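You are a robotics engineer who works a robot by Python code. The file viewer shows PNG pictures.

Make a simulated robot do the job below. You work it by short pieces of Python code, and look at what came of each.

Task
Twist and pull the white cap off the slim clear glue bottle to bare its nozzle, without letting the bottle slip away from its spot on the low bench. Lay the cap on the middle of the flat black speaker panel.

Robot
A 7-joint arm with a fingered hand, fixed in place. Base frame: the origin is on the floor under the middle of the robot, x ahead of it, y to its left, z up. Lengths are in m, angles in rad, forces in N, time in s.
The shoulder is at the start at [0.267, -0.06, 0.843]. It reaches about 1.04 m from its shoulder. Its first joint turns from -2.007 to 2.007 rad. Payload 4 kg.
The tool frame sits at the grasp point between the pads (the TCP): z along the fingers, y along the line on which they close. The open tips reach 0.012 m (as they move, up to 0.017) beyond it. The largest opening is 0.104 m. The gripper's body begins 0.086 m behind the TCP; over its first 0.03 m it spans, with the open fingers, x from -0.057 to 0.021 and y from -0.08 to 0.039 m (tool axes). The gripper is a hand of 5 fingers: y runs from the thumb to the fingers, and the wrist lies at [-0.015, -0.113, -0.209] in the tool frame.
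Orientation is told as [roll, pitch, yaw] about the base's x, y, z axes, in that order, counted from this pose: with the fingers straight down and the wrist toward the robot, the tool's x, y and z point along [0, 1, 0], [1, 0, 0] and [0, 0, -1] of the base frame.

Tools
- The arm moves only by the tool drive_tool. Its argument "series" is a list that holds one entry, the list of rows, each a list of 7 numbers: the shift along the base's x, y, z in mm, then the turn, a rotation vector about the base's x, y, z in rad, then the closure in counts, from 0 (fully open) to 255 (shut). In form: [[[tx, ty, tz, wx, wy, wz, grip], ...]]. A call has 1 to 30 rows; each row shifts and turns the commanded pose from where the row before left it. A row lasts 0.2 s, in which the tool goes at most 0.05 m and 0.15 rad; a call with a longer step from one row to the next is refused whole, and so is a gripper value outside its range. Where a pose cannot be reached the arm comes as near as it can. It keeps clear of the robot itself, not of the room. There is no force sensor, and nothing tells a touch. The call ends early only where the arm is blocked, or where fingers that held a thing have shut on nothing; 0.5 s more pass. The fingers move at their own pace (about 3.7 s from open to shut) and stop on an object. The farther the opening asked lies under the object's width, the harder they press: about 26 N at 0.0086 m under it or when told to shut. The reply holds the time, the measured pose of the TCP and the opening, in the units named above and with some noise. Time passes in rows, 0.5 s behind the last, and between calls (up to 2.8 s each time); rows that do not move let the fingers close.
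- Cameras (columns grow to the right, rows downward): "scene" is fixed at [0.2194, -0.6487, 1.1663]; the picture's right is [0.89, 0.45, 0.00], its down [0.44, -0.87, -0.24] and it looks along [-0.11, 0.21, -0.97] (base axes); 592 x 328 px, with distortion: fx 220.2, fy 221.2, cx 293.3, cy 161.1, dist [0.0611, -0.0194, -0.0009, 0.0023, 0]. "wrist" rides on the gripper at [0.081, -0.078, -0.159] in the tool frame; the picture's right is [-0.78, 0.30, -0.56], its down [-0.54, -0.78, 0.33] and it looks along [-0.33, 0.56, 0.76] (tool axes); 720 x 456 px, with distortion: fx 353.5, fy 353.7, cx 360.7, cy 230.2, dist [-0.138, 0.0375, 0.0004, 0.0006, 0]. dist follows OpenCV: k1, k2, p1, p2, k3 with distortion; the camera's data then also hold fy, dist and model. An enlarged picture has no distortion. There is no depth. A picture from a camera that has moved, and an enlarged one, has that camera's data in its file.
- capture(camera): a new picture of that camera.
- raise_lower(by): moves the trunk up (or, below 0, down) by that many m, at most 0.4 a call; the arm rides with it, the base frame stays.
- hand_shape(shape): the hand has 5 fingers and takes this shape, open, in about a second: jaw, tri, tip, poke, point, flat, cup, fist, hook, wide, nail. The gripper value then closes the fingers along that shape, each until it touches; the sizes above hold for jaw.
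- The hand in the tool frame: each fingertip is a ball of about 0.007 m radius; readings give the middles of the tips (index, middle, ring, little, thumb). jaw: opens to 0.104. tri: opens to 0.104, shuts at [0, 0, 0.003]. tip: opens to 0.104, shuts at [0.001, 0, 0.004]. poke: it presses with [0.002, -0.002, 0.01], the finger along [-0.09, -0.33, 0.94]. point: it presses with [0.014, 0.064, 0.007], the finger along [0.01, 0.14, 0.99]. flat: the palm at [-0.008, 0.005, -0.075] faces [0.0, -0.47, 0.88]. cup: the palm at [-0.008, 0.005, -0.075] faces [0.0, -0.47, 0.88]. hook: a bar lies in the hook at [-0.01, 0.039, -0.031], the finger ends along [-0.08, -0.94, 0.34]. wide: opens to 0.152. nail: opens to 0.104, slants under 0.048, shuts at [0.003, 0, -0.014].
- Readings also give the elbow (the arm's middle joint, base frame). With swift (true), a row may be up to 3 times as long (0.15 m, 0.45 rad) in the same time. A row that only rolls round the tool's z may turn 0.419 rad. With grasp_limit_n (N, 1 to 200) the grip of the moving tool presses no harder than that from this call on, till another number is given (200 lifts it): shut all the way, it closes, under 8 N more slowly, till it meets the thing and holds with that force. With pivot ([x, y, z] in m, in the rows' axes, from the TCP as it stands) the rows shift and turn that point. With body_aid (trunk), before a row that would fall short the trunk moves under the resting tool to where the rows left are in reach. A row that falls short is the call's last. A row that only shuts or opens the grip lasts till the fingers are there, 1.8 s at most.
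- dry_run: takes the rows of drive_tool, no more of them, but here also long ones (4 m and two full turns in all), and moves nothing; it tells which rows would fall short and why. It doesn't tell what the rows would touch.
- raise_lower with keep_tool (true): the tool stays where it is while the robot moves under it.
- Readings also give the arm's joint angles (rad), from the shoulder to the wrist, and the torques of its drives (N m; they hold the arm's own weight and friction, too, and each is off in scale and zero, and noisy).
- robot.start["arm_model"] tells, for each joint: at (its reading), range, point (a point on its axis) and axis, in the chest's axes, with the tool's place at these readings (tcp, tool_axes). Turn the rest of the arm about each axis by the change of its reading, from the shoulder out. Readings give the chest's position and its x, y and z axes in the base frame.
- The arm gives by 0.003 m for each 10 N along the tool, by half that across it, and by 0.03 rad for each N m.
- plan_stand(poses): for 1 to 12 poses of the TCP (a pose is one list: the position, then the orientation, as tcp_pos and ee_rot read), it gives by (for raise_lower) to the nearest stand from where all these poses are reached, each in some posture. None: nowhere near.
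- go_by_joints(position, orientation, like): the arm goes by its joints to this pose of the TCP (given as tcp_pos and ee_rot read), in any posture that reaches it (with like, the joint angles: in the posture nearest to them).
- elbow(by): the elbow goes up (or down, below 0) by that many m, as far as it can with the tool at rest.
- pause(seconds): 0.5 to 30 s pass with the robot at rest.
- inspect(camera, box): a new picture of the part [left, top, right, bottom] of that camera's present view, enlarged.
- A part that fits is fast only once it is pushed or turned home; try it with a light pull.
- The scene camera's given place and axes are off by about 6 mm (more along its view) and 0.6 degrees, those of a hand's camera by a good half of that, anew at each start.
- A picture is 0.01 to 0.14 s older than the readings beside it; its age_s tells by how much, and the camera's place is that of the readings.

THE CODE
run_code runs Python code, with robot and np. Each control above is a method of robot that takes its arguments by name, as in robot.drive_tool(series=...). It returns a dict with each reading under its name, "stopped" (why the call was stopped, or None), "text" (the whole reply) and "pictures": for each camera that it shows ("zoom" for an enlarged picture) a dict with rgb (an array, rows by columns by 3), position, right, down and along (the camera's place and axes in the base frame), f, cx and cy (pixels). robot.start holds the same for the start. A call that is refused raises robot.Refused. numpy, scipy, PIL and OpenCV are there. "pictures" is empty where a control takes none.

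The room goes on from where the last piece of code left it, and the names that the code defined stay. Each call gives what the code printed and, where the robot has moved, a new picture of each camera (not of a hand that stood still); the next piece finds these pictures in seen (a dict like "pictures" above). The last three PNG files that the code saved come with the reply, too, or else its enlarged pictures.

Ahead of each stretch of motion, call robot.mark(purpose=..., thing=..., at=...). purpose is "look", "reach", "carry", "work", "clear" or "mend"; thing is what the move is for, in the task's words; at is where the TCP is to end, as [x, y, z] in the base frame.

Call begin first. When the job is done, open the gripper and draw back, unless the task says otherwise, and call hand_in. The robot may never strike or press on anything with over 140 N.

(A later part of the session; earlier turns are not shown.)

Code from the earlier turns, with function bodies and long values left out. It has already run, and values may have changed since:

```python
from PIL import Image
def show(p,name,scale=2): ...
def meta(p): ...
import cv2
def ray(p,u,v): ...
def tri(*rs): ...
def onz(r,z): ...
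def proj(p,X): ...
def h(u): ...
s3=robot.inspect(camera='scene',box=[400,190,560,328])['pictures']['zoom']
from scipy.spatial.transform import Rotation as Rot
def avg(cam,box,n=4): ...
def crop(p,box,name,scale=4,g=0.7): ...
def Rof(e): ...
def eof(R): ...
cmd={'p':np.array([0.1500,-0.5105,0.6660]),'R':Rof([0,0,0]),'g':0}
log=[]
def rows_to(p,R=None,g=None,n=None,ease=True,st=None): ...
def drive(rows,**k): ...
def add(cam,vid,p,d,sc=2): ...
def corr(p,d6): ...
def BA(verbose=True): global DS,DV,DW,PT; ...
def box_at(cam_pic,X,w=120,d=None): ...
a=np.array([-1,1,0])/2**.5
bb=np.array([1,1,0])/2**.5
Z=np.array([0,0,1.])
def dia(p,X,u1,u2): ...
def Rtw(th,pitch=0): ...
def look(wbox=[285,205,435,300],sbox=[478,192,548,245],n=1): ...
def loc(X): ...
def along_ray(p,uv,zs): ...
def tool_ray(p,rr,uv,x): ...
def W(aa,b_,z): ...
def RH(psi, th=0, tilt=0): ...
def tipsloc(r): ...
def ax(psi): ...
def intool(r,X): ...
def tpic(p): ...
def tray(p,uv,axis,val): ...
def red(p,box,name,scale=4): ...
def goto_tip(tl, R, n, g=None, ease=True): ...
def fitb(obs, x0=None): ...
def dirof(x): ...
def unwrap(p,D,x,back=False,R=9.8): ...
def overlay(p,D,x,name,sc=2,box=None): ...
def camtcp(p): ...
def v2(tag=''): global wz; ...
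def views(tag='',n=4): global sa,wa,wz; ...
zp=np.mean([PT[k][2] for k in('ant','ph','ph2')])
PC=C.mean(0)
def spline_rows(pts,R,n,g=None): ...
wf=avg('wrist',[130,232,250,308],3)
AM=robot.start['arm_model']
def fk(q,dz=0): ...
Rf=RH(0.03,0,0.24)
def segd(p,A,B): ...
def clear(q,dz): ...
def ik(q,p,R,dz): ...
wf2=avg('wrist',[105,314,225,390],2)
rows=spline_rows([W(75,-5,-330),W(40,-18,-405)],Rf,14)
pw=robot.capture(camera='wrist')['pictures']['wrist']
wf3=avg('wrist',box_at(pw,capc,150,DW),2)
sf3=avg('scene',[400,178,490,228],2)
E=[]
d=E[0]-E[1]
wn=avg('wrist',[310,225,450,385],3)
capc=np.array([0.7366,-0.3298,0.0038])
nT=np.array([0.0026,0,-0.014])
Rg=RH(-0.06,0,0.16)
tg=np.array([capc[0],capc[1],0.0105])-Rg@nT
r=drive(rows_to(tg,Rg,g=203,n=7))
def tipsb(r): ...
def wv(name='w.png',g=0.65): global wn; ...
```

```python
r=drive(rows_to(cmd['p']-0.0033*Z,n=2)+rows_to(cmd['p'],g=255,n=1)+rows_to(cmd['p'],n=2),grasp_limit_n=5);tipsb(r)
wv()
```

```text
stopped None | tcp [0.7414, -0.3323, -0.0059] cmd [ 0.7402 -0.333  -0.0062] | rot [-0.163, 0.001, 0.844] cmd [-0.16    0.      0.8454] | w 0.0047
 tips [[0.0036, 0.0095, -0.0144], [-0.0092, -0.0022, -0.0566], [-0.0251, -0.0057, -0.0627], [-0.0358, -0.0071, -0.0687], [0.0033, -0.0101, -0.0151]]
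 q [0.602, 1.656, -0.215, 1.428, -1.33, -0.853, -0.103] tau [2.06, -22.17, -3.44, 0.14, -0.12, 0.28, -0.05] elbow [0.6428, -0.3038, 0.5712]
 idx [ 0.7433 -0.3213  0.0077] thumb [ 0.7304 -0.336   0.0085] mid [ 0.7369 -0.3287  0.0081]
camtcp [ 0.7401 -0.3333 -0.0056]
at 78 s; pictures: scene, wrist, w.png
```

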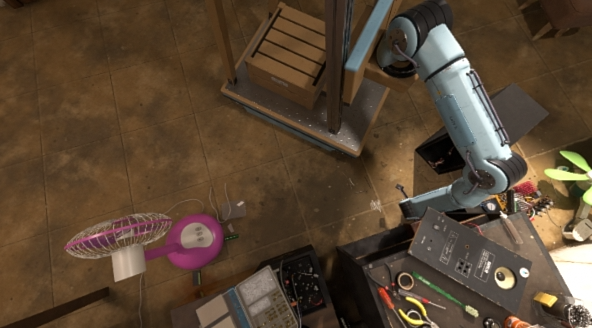

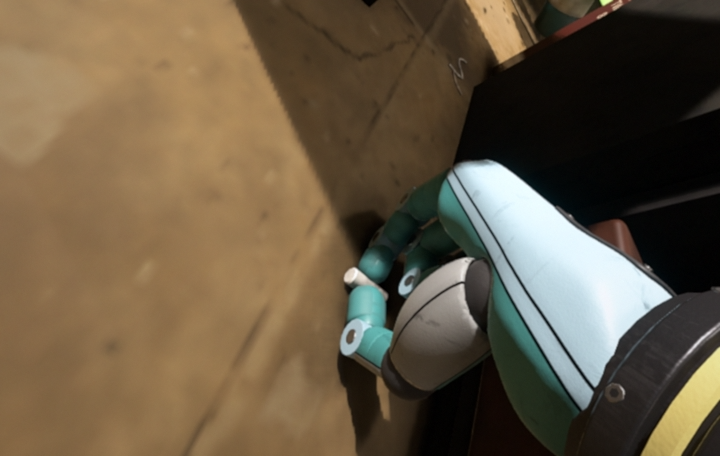

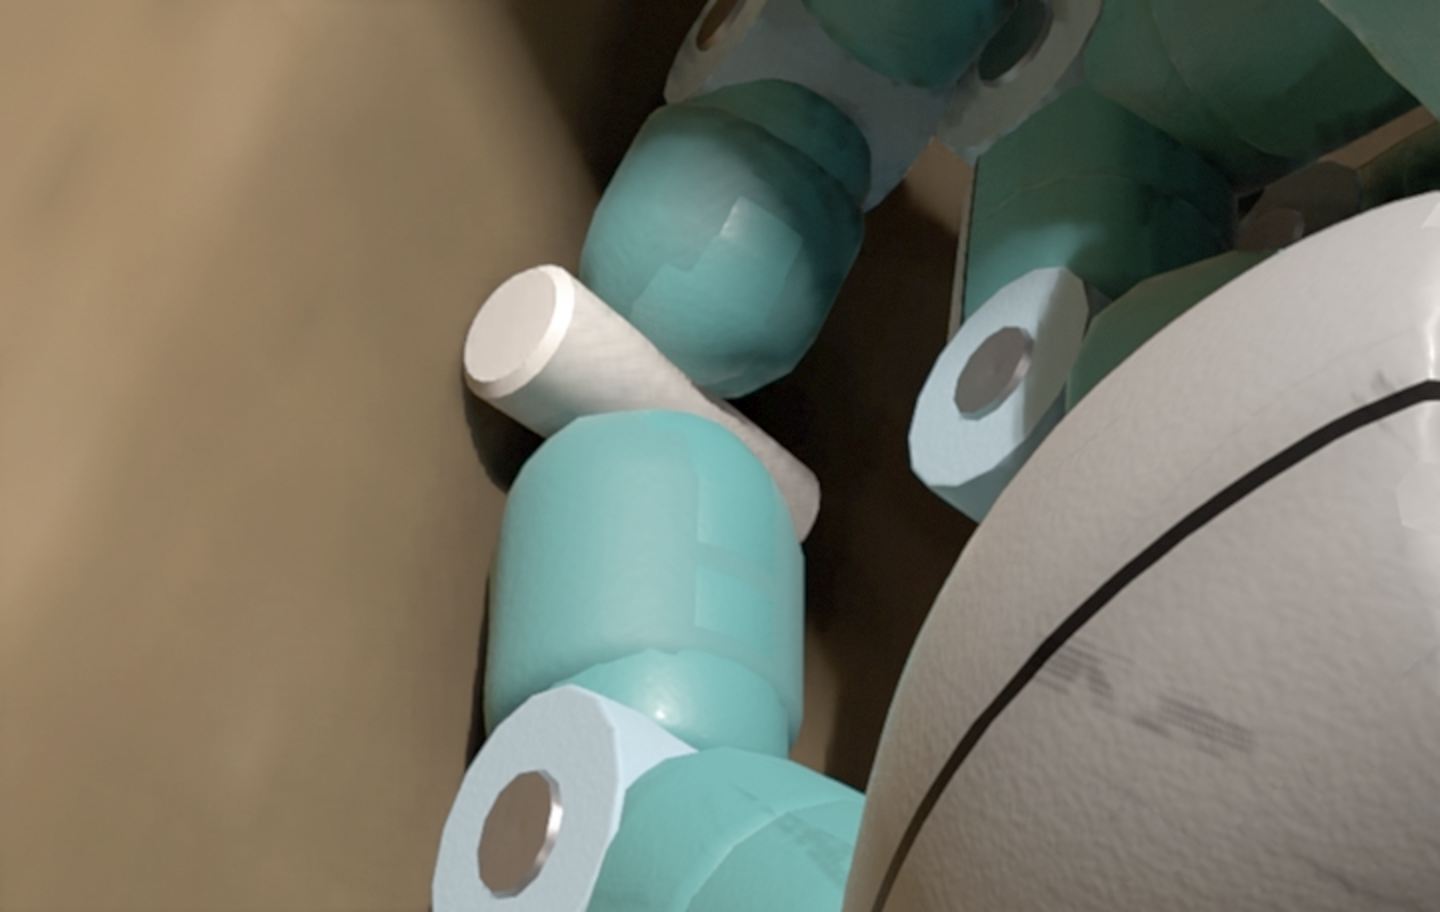

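```python
r=drive(rows_to(cmd['p']+0.014*Z,n=2,ease=False));tipsb(r)
wv()
```

```text
stopped None | tcp [0.7405, -0.3335, 0.0057] cmd [ 0.7402 -0.333   0.0078] | rot [-0.165, 0.003, 0.845] cmd [-0.16    0.      0.8454] | w 0.0034
 tips [[0.0038, 0.0083, -0.0127], [-0.0092, -0.0022, -0.0566], [-0.0248, -0.0053, -0.0639], [-0.0365, -0.0055, -0.0682], [0.0023, -0.0099, -0.015]]
 q [0.599, 1.628, -0.218, 1.461, -1.33, -0.855, -0.106] tau [0.77, -25.99, -2.14, -0.77, 0.06, -0.81, 0.0] elbow [0.6465, -0.3022, 0.5802]
 idx [ 0.7417 -0.3234  0.0176] thumb [ 0.7304 -0.3377  0.0201] mid [ 0.736  -0.3306  0.0189]
camtcp [ 0.74   -0.3337  0.0071]
at 79 s; pictures: scene, wrist, w.png
```

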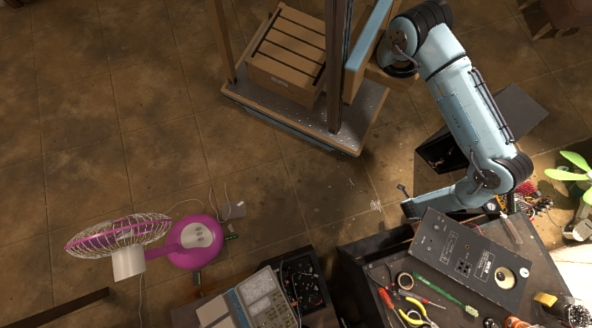

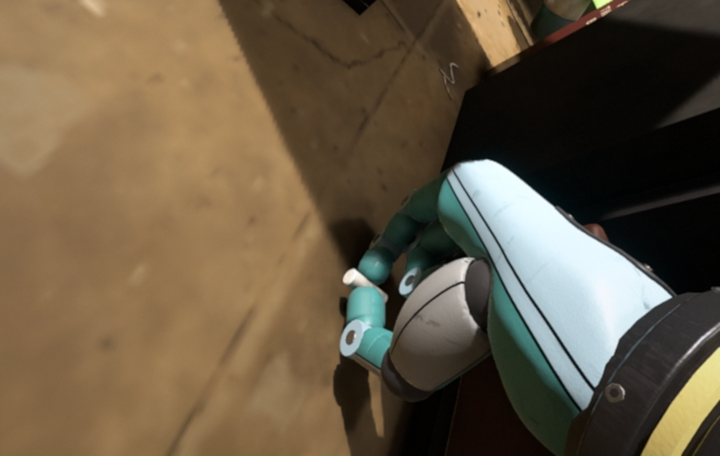

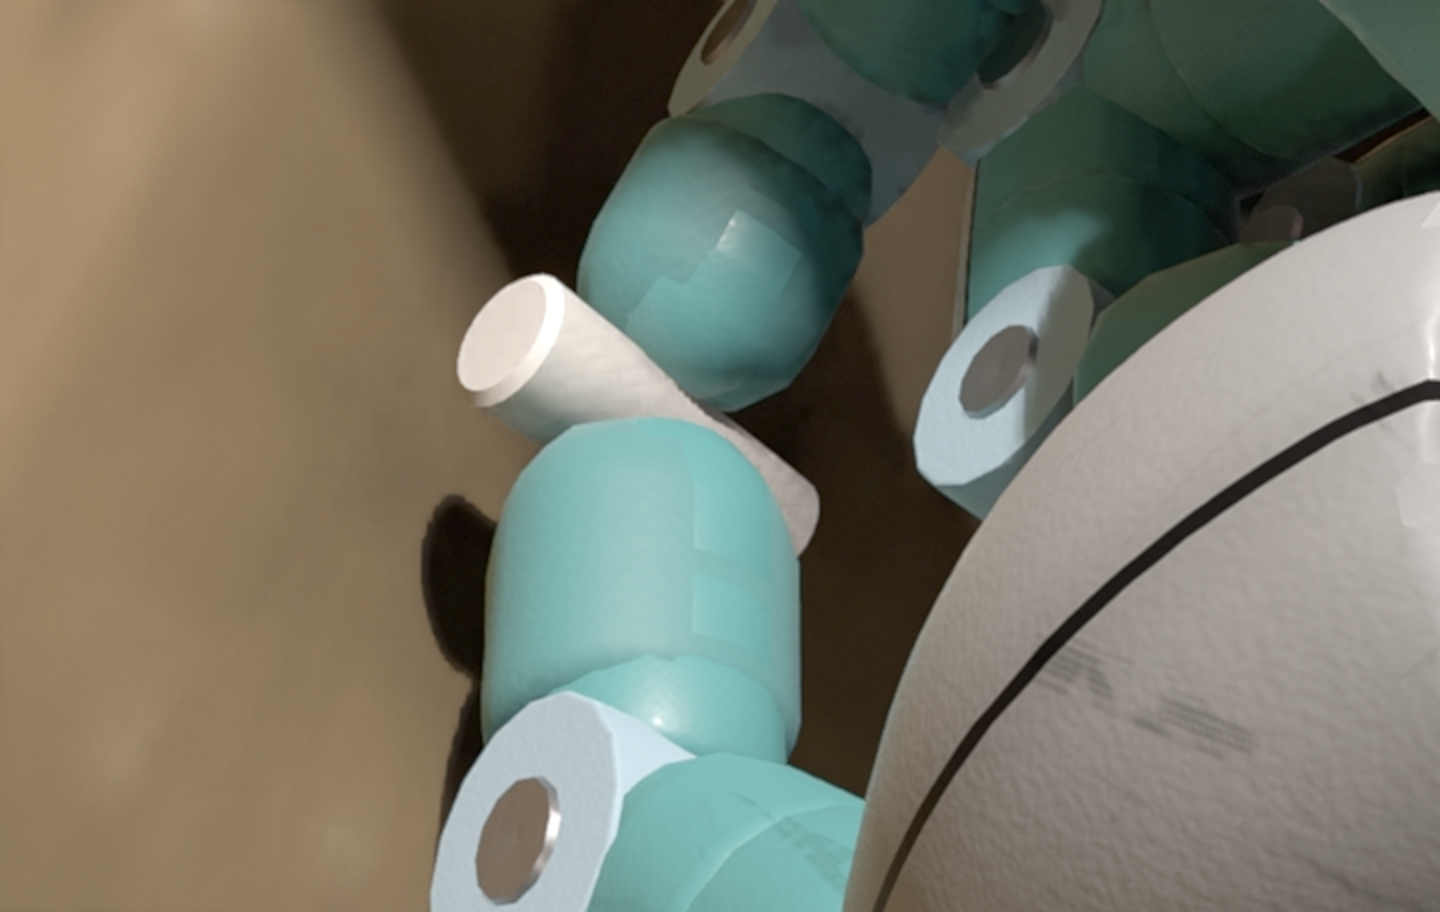

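```python
capT=Rg.T@(capc-np.array([0.7405,-0.333,-0.0057]));print(capT)
Rp=RH(0,0,0.16);ptp=PC+0.0045*Z-Rp@capT;print(ptp,loc(ptp))
pts=[W(70,-12,-400),W(100,0,-250),W(105,0,-50),W(85,-25,45),W(10,-90,72),W(-80,-160,62),ptp]
pp=cmd['p'];rr=[]
for p in pts: rr.append([*((p-pp)*1000),0,0,0,255]);pp=p
print(robot.dry_run(series=[[[float(x) for x in q] for q in rr]])['text'])
def fk(q,dz=0):
    pts=np.array(AM['point']+[AM['tcp']]);axs=np.array(AM['axis']);Rt=np.array(AM['tool_axes']).T
    for i in range(7):
        Q=Rot.from_rotvec(axs[i]*(q[i]-AM['at'][i])).as_matrix()
        pts[i+1:]=(pts[i+1:]-pts[i])@Q.T+pts[i];axs[i+1:]=axs[i+1:]@Q.T;Rt=Q@Rt
    return pts+log[-1]['chest position'],Rt
q=r['joint angles']
for p in pts:
    q=ik(q,p,Rp,0);print(loc(p).round(),q.round(2),clear(q,0))
robot.mark(purpose='carry',thing='white cap',at=[float(x) for x in ptp])
r=drive(rows_to(pts[0],Rp,n=7));tipsb(r)
wv()
```

```text
[ 0.0035 -0.0002 -0.0102]
[ 0.7227 -0.5301  0.4686] [-100.8891 -171.8651   17.1295]
every row is in reach
fingertips at the last pose, as now bent (base frame): [[0.724, -0.519, 0.48], [0.721, -0.531, 0.525], [0.731, -0.543, 0.535], [0.739, -0.551, 0.541], [0.713, -0.533, 0.482]]
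[  70.  -12. -400.] [ 0.59  1.51 -0.18  1.72 -1.18 -0.86 -0.27] {'panel': [np.float64(0.216), np.float64(0.118), np.float64(0.229)], 'bench': [np.float64(0.23), np.float64(0.136), np.float64(0.219)], 'wrist': array([  88., -126., -191.]), 'elbow': array([110., -59., 181.])}
[ 100.    0. -250.] [ 0.54  1.15 -0.21  2.09 -1.19 -0.87 -0.28] {'panel': [np.float64(0.353), np.float64(0.121), np.float64(0.128)], 'bench': [np.float64(0.369), np.float64(0.157), np.float64(0.158)], 'wrist': array([ 118., -114.,  -41.]), 'elbow': array([136., -45., 330.])}
[105.   0. -50.] [ 0.49  0.64 -0.28  2.28 -1.56 -0.79  0.12] {'panel': [np.float64(0.475), np.float64(0.179), np.float64(0.153)], 'bench': [np.float64(0.549), np.float64(0.235), np.float64(0.125)], 'wrist': array([ 123., -114.,  159.]), 'elbow': array([254., -64., 511.])}
[ 85. -25.  45.] [ 0.48  0.45 -0.37  2.22 -1.89 -0.86  0.46] {'panel': [np.float64(0.495), np.float64(0.246), np.float64(0.154)], 'bench': [np.float64(0.583), np.float64(0.301), np.float64(0.114)], 'wrist': array([ 103., -139.,  254.]), 'elbow': array([319., -85., 560.])}
[ 10. -90.  72.] [ 0.58  0.53 -0.43  1.96 -2.04 -1.04  0.58] {'panel': [np.float64(0.486), np.float64(0.259), np.float64(0.076)], 'bench': [np.float64(0.571), np.float64(0.3), np.float64(0.096)], 'wrist': array([  28., -203.,  281.]), 'elbow': array([ 284., -102.,  540.])}
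[ -80. -160.   62.] [ 0.71  0.74 -0.45  1.62 -2.08 -1.2   0.64] {'panel': [np.float64(0.448), np.float64(0.255), np.float64(0.068)], 'bench': [np.float64(0.531), np.float64(0.284), np.float64(0.086)], 'wrist': array([ -62., -273.,  271.]), 'elbow': array([ 217., -131.,  483.])}
[-101. -172.   17.] [ 0.75  0.85 -0.42  1.54 -2.04 -1.19  0.6 ] {'panel': [np.float64(0.421), np.float64(0.214), np.float64(0.078)], 'bench': [np.float64(0.502), np.float64(0.242), np.float64(0.07)], 'wrist': array([ -82., -285.,  226.]), 'elbow': array([ 187., -140.,  448.])}
stopped None | tcp [0.7157, -0.2955, 0.0504] cmd [ 0.7149 -0.2962  0.0514] | rot [-0.162, 0.005, 0.785] cmd [-0.16    0.      0.7854] | w 0.0031
 tips [[0.0038, 0.0082, -0.0139], [-0.0092, -0.0034, -0.0541], [-0.0252, -0.0054, -0.0607], [-0.0365, -0.0077, -0.0665], [0.0035, -0.0107, -0.0152]]
 q [0.581, 1.508, -0.187, 1.723, -1.164, -0.866, -0.281] tau [1.27, -24.89, -1.59, 0.67, 0.03, -0.83, -0.06] elbow [0.6562, -0.3027, 0.6329]
 idx [ 0.7173 -0.2854  0.0635] thumb [ 0.704  -0.2988  0.0649] mid [ 0.7107 -0.2921  0.0642]
camtcp [ 0.714  -0.2958  0.0498]
at 81 s; pictures: scene, wrist, w.png
```

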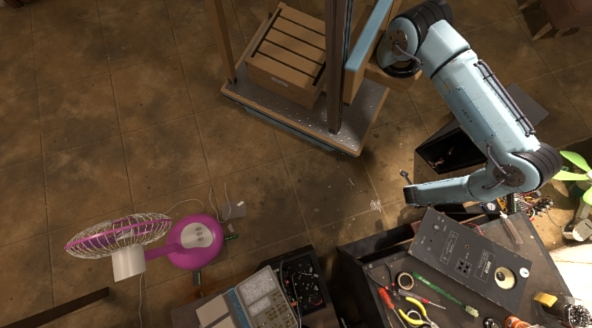

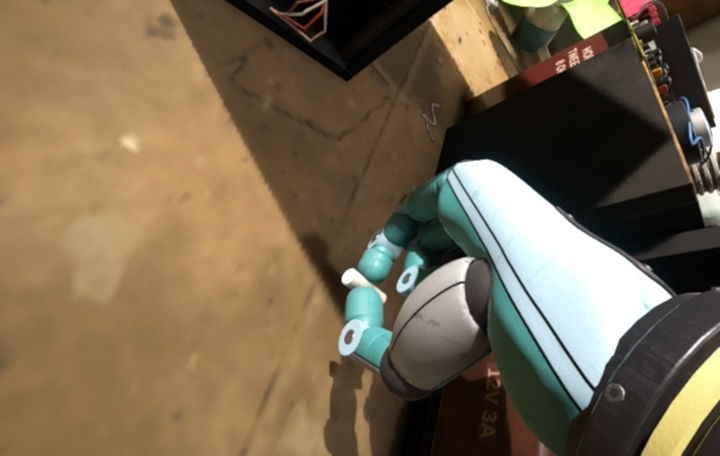

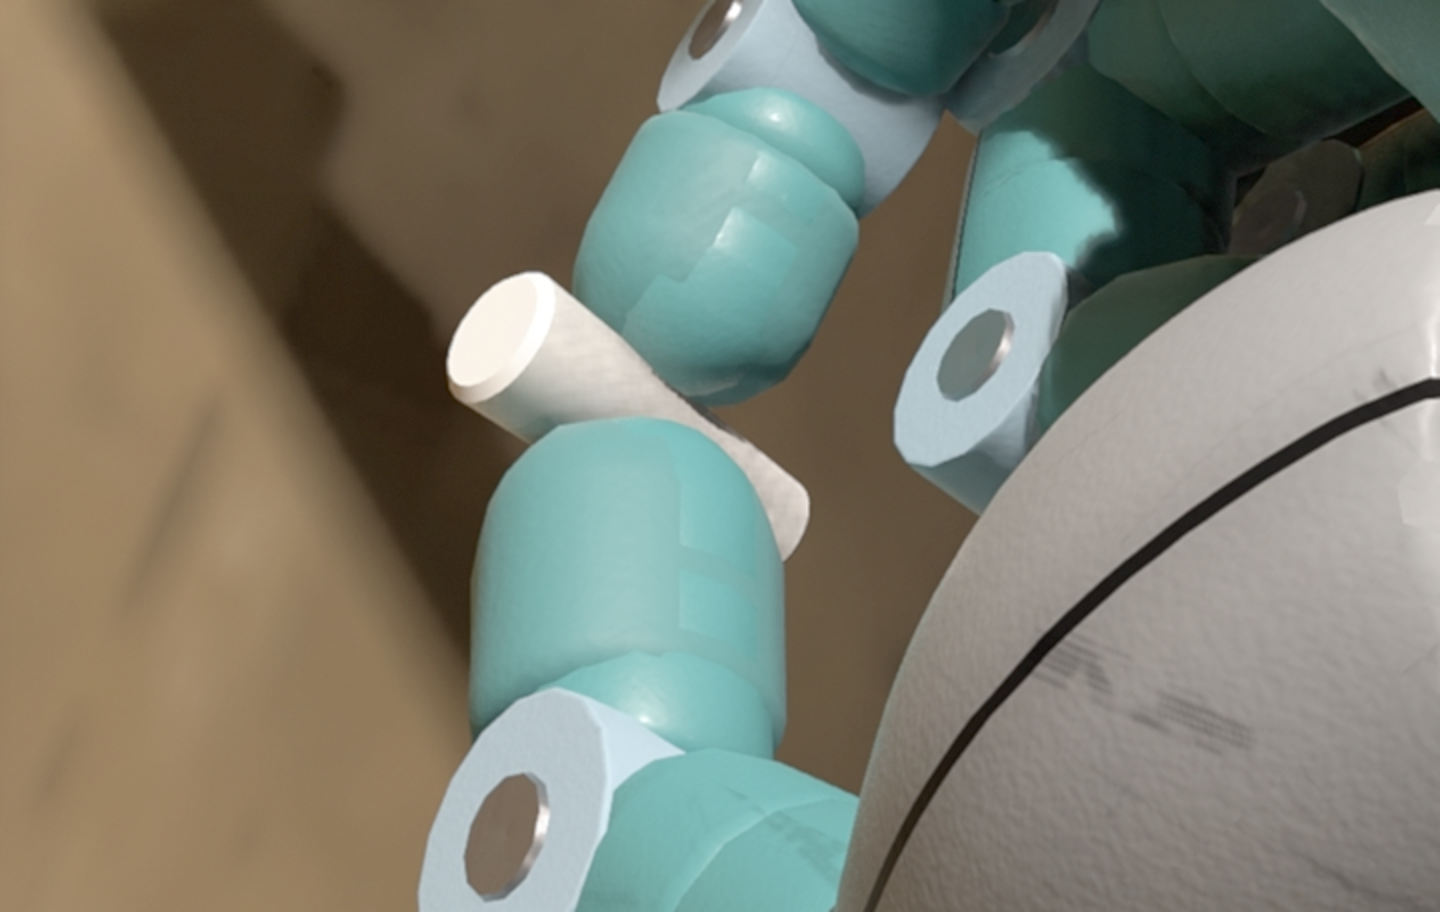

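```python
rows=spline_rows(pts[1:-1]+[ptp+0.010*Z],Rp,30)
print(max(np.linalg.norm(q[:3]) for q in rows))
r=drive(rows);tipsb(r)
wv();s26=avg('scene',[435,235,500,285],2);show(s26,'s.png')
```

```text
41.32894287444202
stopped None | tcp [0.723, -0.5306, 0.4781] cmd [ 0.7227 -0.5301  0.4786] | rot [-0.164, 0.003, 0.786] cmd [-0.16    0.      0.7854] | w 0.0035
 tips [[0.0039, 0.008, -0.0126], [-0.0092, -0.0034, -0.0541], [-0.0252, -0.0054, -0.0607], [-0.0364, -0.0077, -0.0674], [0.0031, -0.0096, -0.0149]]
 q [0.735, 0.827, -0.445, 1.548, -2.044, -1.204, 0.607] tau [1.43, -24.95, -3.1, -5.82, 0.67, -0.4, -0.01] elbow [0.538, -0.3009, 0.9031]
 idx [ 0.7245 -0.5207  0.4899] thumb [ 0.7124 -0.5335  0.4923] mid [ 0.7184 -0.5271  0.4911]
camtcp [ 0.7226 -0.5307  0.4769]
at 87 s; pictures: scene, wrist, w.png, s.png
```

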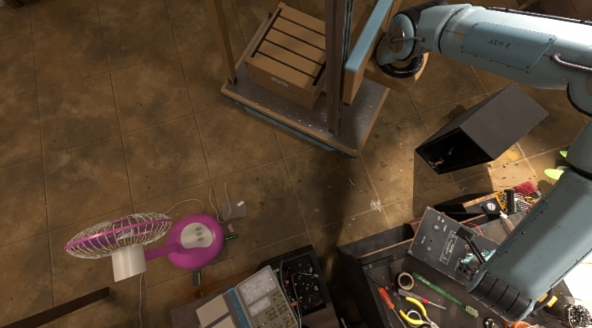

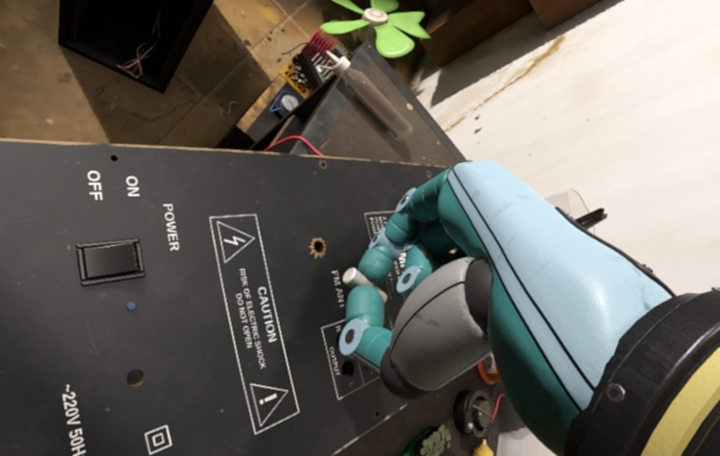

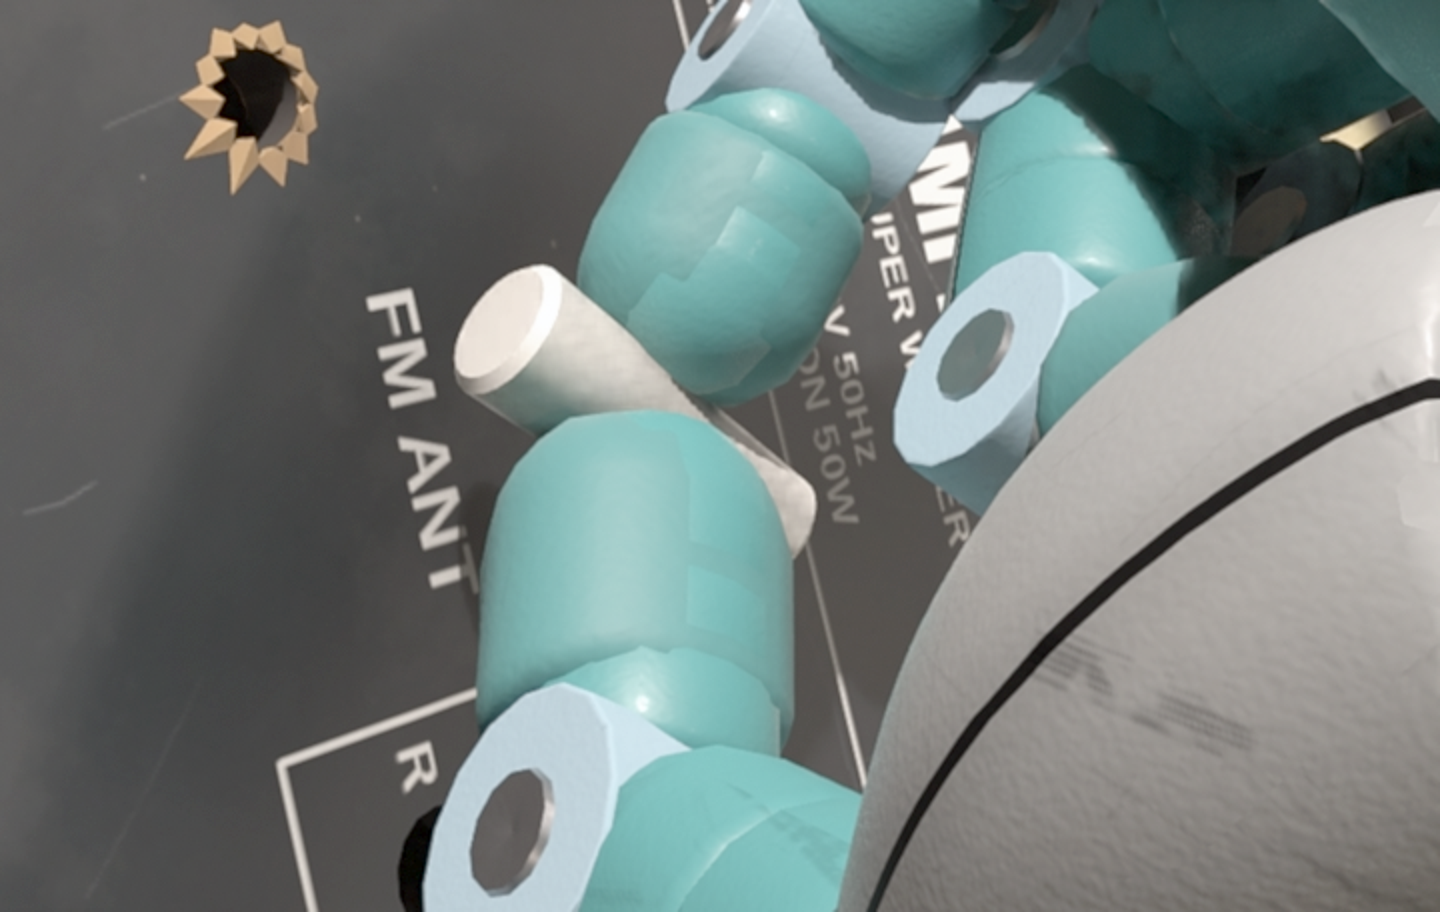

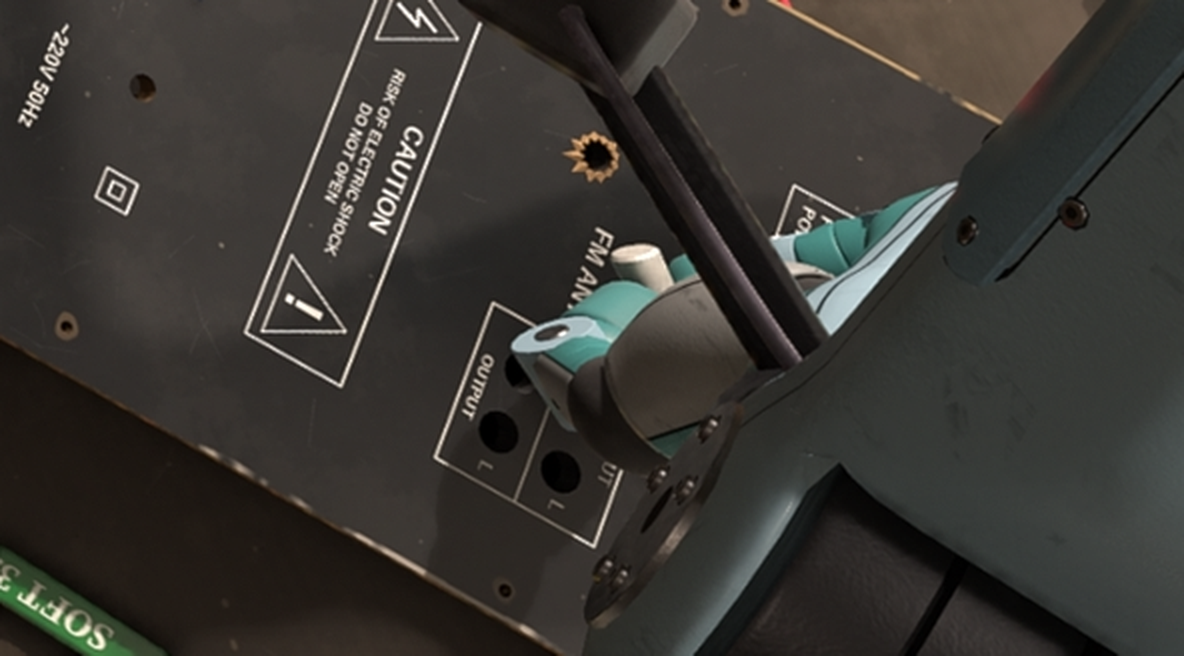

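```python
print(tri(ray(corr(wn,DW),h(260),h(97)),ray(corr(s26,DS),h(597),h(154))),PT['ant'],onz(ray(corr(wn,DW),h(260),h(97)),zp))
print('cap end',tri(ray(corr(wn,DW),h(499),h(325)),ray(corr(s26,DS),h(637),h(254))))
r=drive(rows_to(cmd['p']-0.0095*Z,n=4)+rows_to(cmd['p'],n=1));tipsb(r)
wv();s27=avg('scene',[435,235,500,285],2);show(s27,'s.png')
```

```text
(array([ 0.7029, -0.5021,  0.4768]), [2.498467735056788e-05, 2.498467735042414e-05]) [ 0.7052 -0.5018  0.4735] [ 0.7054 -0.5019  0.4736]
cap end (array([ 0.712 , -0.5196,  0.483 ]), [0.00033683852356617046, 0.0003368385235662723])
stopped None | tcp [0.7259, -0.5303, 0.4693] cmd [ 0.7227 -0.5301  0.4691] | rot [-0.163, 0.003, 0.785] cmd [-0.16    0.      0.7854] | w 0.004
 tips [[0.0045, 0.0082, -0.014], [-0.0092, -0.0034, -0.0541], [-0.0252, -0.0054, -0.0607], [-0.0364, -0.0077, -0.0674], [0.0031, -0.0096, -0.0149]]
 q [0.752, 0.833, -0.417, 1.55, -2.051, -1.185, 0.604] tau [1.52, -23.9, -2.99, -4.44, 0.34, 0.01, -0.06] elbow [0.5388, -0.3031, 0.8995]
 idx [ 0.727  -0.5197  0.4824] thumb [ 0.7153 -0.5332  0.4835] mid [ 0.7211 -0.5265  0.4829]
camtcp [ 0.7239 -0.5306  0.4688]
at 88 s; pictures: scene, wrist, w.png, s.png
```

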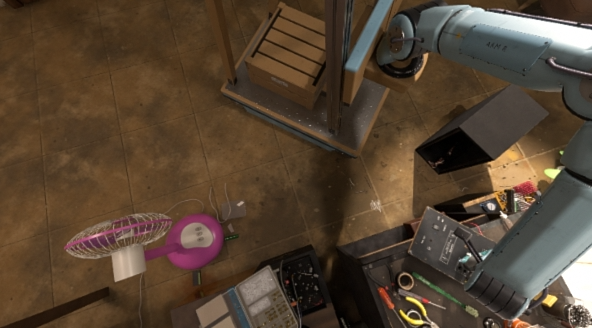

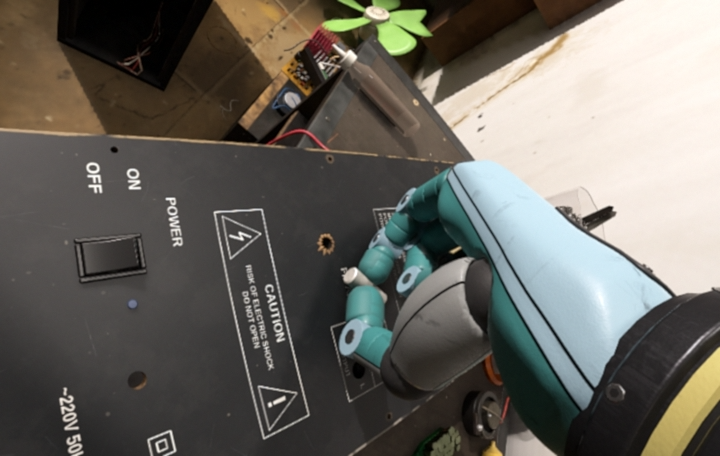

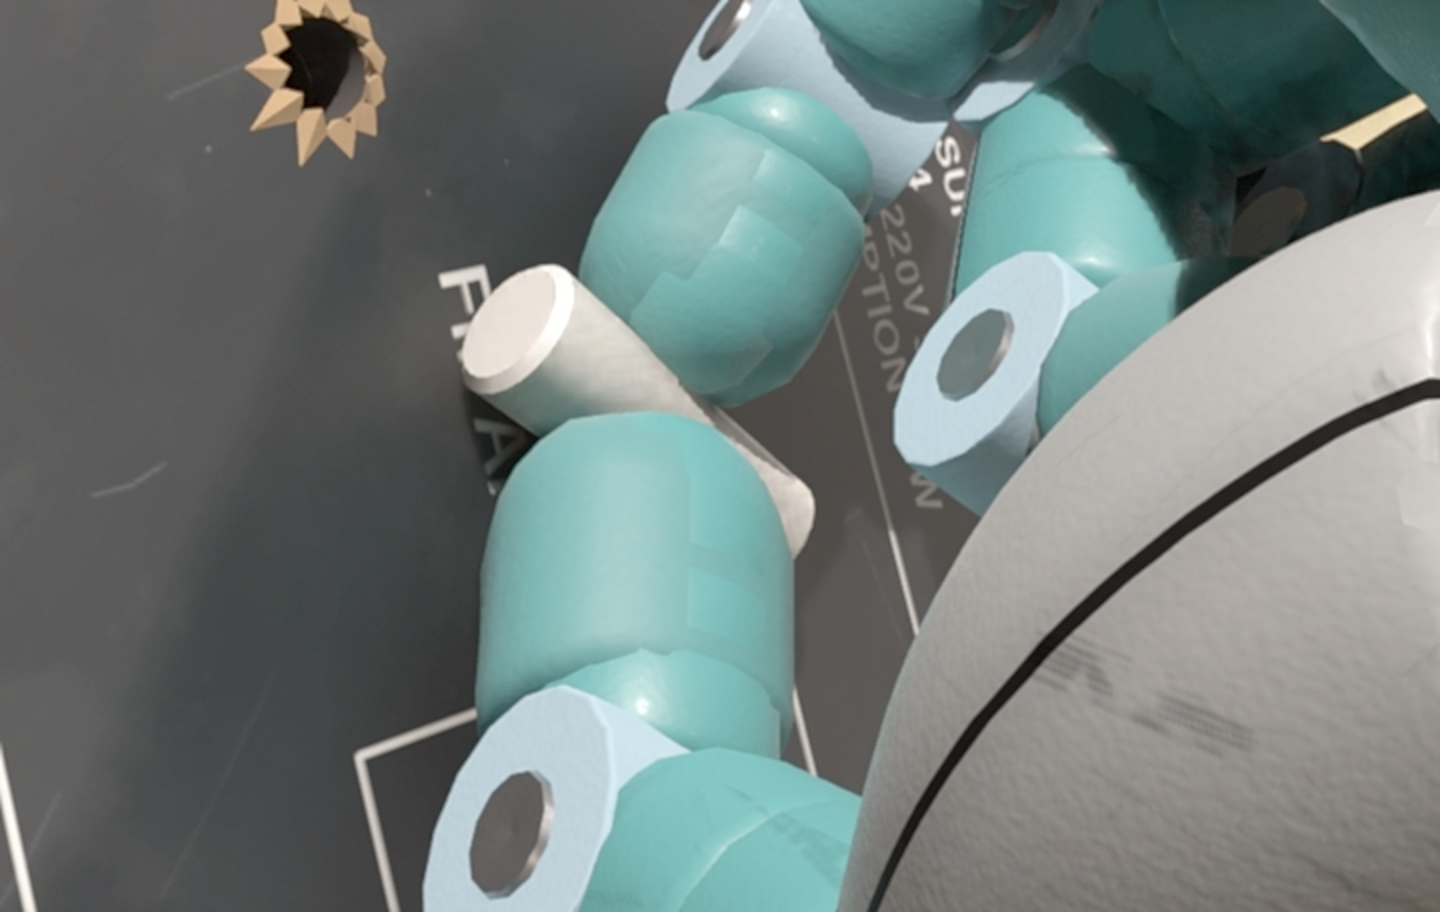

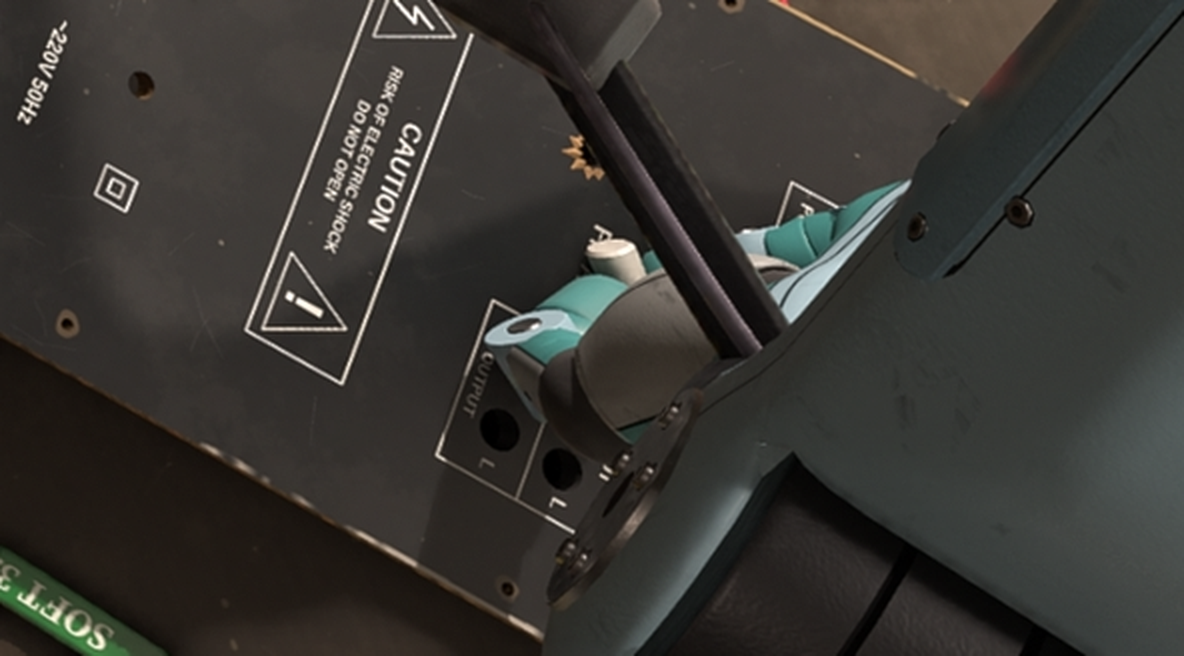

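```python
robot.mark(purpose='clear',thing='white cap',at=[0.655,-0.43,0.60])
rows=rows_to(cmd['p']+0.0008*Z,n=1)+rows_to(cmd['p'],n=1)+rows_to(cmd['p'],g=203,n=1)+rows_to(cmd['p'],n=1)
r=drive(rows);tipsb(r)
wv();s27=avg('scene',[435,235,500,285],2);show(s27,'s.png')
```

```text
stopped None | tcp [0.7239, -0.5304, 0.4678] cmd [ 0.7227 -0.5301  0.4699] | rot [-0.163, 0.003, 0.785] cmd [-0.16    0.      0.7854] | w 0.0221
 tips [[0.0032, 0.017, -0.0148], [-0.0072, -0.0042, -0.0524], [-0.0249, -0.0068, -0.0607], [-0.0362, -0.0072, -0.0657], [0.0016, -0.016, -0.0153]]
 q [0.752, 0.834, -0.417, 1.552, -2.051, -1.183, 0.602] tau [1.93, -24.44, -3.7, -4.98, 0.34, -0.21, -0.02] elbow [0.5396, -0.302, 0.9015]
 idx [ 0.732  -0.5144  0.4818] thumb [ 0.7097 -0.5388  0.4827] mid [ 0.7209 -0.5266  0.4823]
camtcp [ 0.7219 -0.5316  0.4674]
at 91 s; pictures: scene, wrist, w.png, s.png
```

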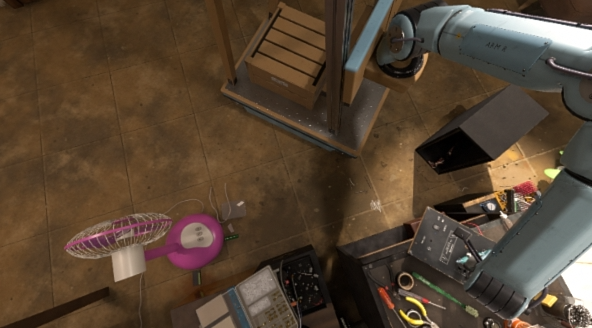

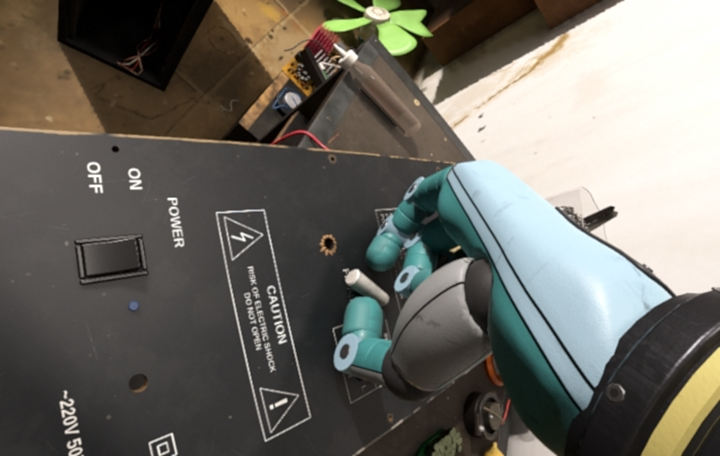

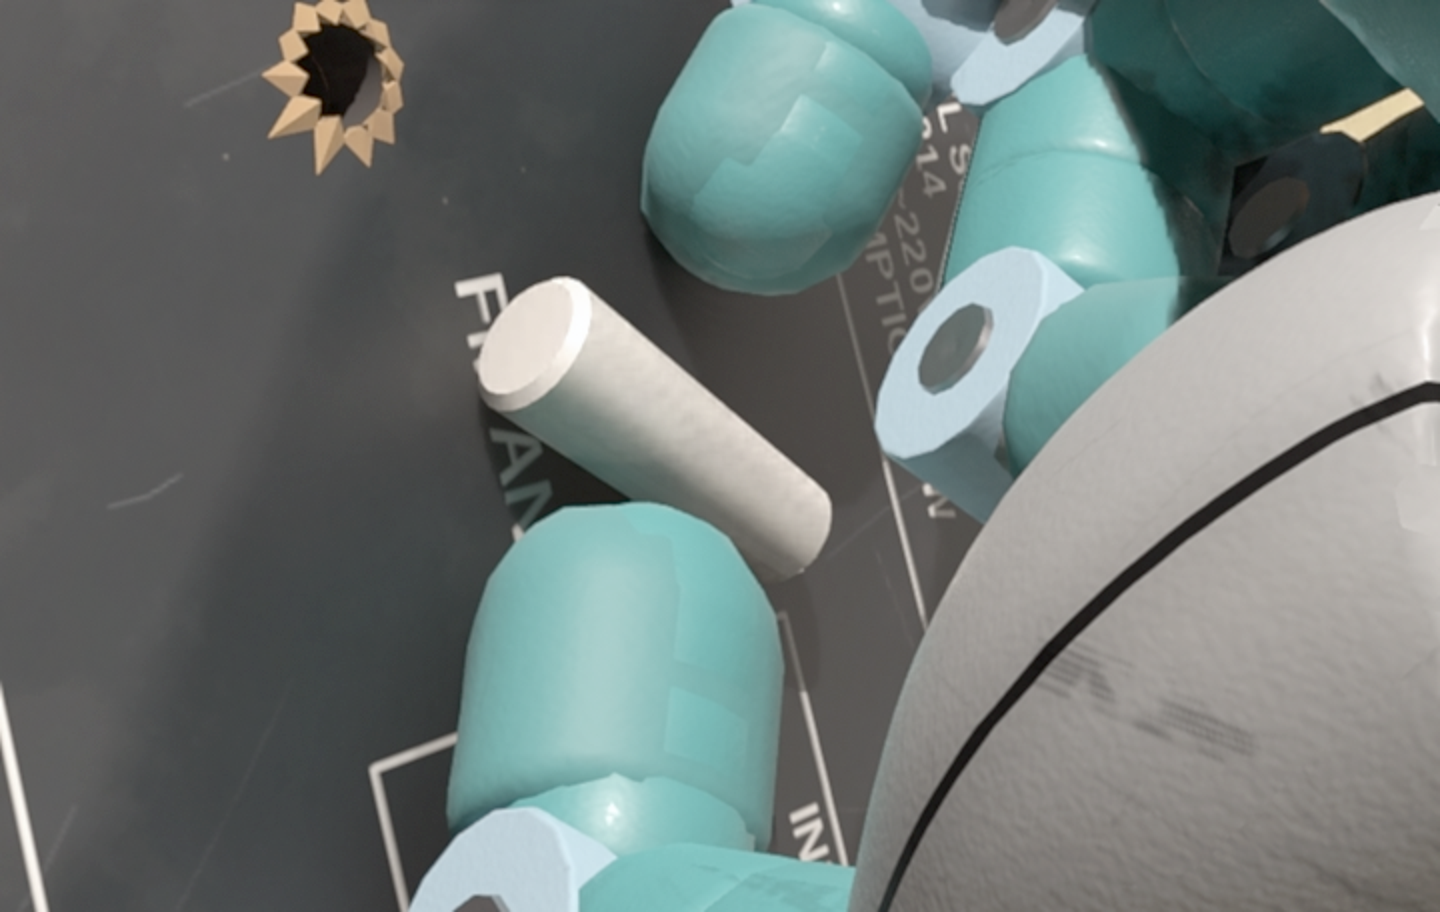

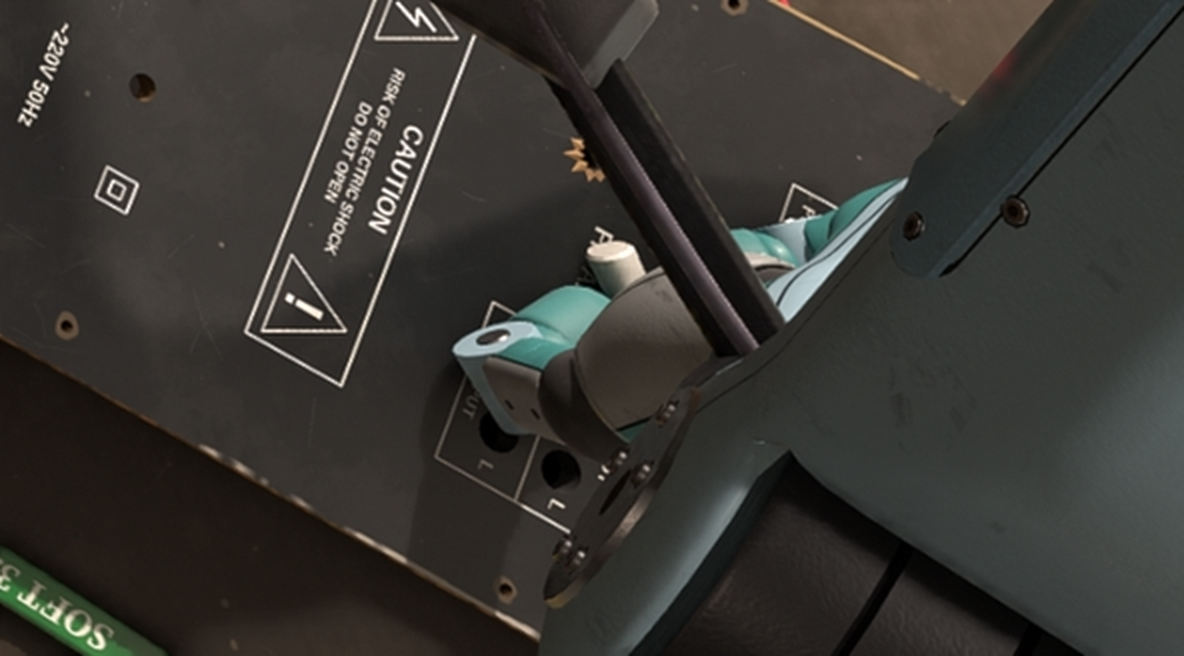

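```python
end=np.array([0.64,-0.31,0.58])
robot.mark(purpose='clear',thing='white cap',at=[float(x) for x in end])
p0=cmd['p'].copy()
rows=spline_rows([p0+0.02*Z,p0+0.06*Z+[-0.005,0.012,0],p0+[-0.035,0.09,0.10],end],Rp,16)
for i,q in enumerate(rows): q[6]=203 if i<4 else 0
cmd['g']=0
r=drive(rows,grasp_limit_n=200)
sE=robot.inspect(camera='scene',box=[400,190,560,328])['pictures']['zoom'];show(sE,'s.png')
s28=avg('scene',[435,235,500,285],2);im=cv2.resize(s28['rgb'],None,fx=2,fy=2,interpolation=cv2.INTER_CUBIC)
u=proj(corr(s28,DS),PC+0.0045*Z)[0]*2;cv2.circle(im,(int(u[0]),int(u[1])),5,(255,0,255),2);Image.fromarray(im).save('s2.png')
df=np.abs(sE['rgb'].astype(int)-s3['rgb'].astype(int)).astype(np.uint8);Image.fromarray(np.clip(df.astype(int)*2,0,255).astype(np.uint8)).resize((1184,656)).save('d.png')
```

```text
stopped None | tcp [0.6406, -0.3105, 0.578] cmd [ 0.64 -0.31  0.58] | rot [-0.163, 0.003, 0.785] cmd [-0.16    0.      0.7854] | w 0.0911
 tips [[0.0003, 0.0589, 0.0022], [-0.0084, -0.004, -0.047], [-0.0251, -0.0072, -0.0549], [-0.037, -0.0078, -0.0622], [-0.0003, -0.058, 0.0019]]
 q [0.469, 0.232, -0.497, 2.234, -2.14, -0.97, 0.637] tau [1.59, -12.76, -1.53, -5.07, 0.57, -0.5, -0.09] elbow [0.4115, -0.1379, 1.0479]
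at 95 s; pictures: scene, wrist, s.png, s2.png, d.png
```

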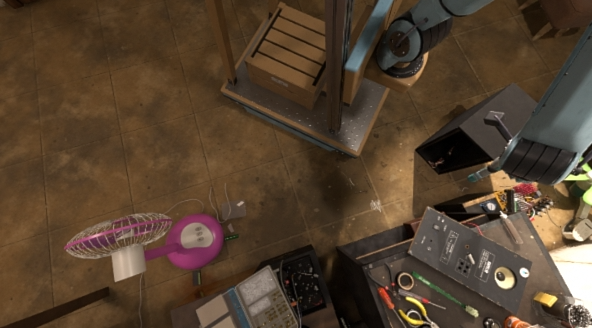

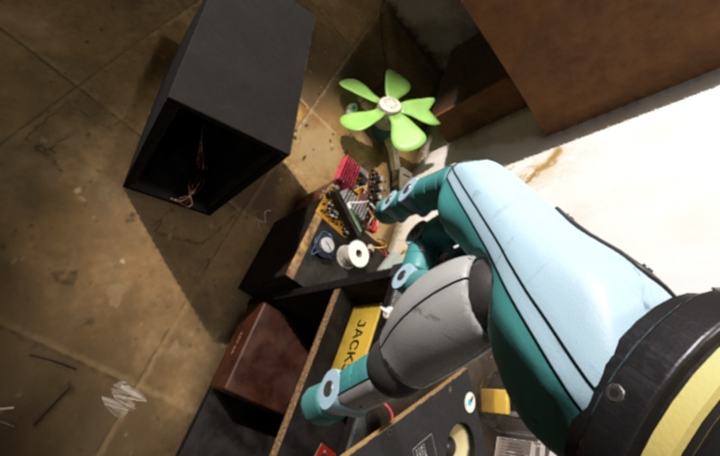

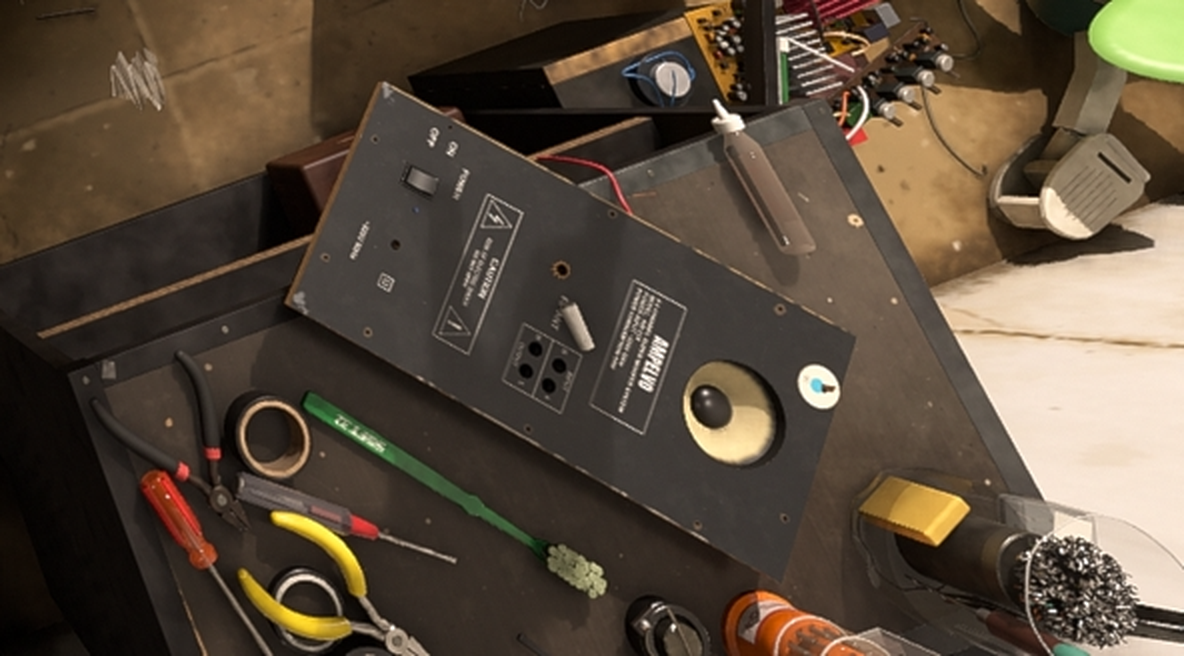

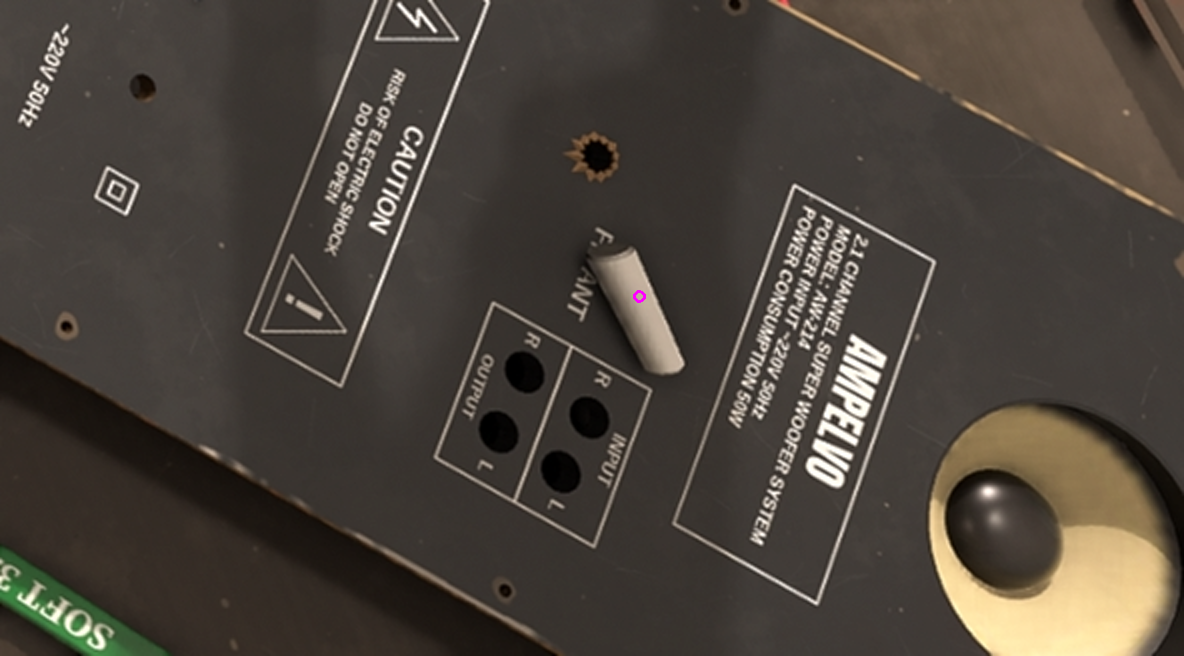

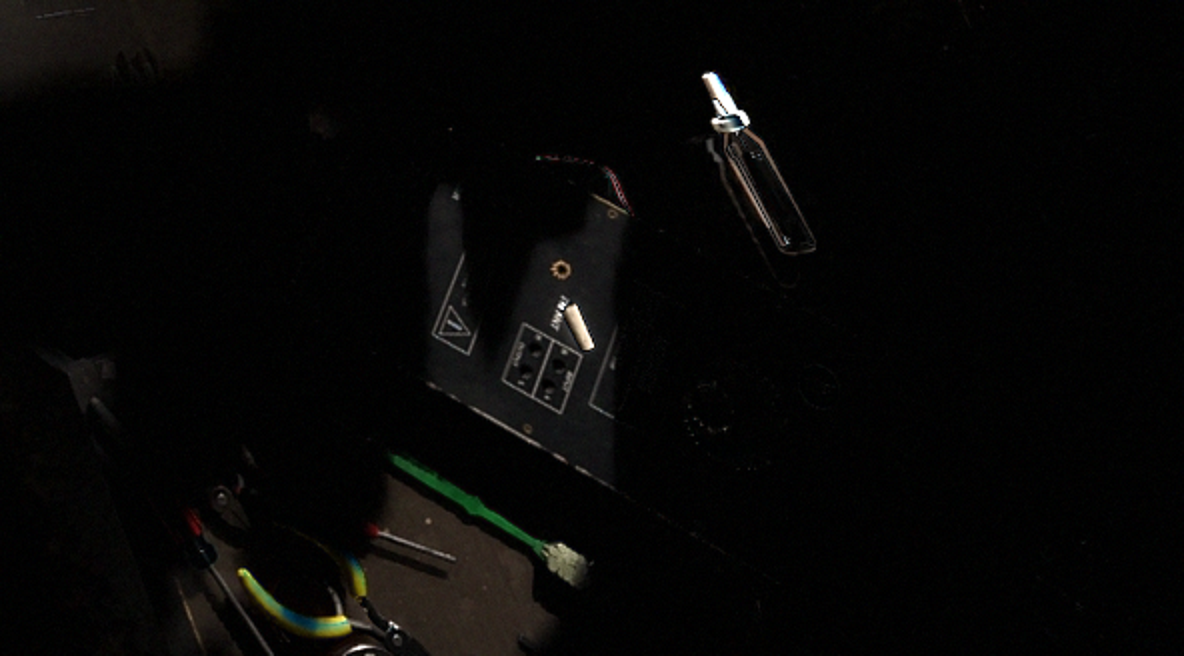

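Request:
hand_in()

```text
Handed in.
```

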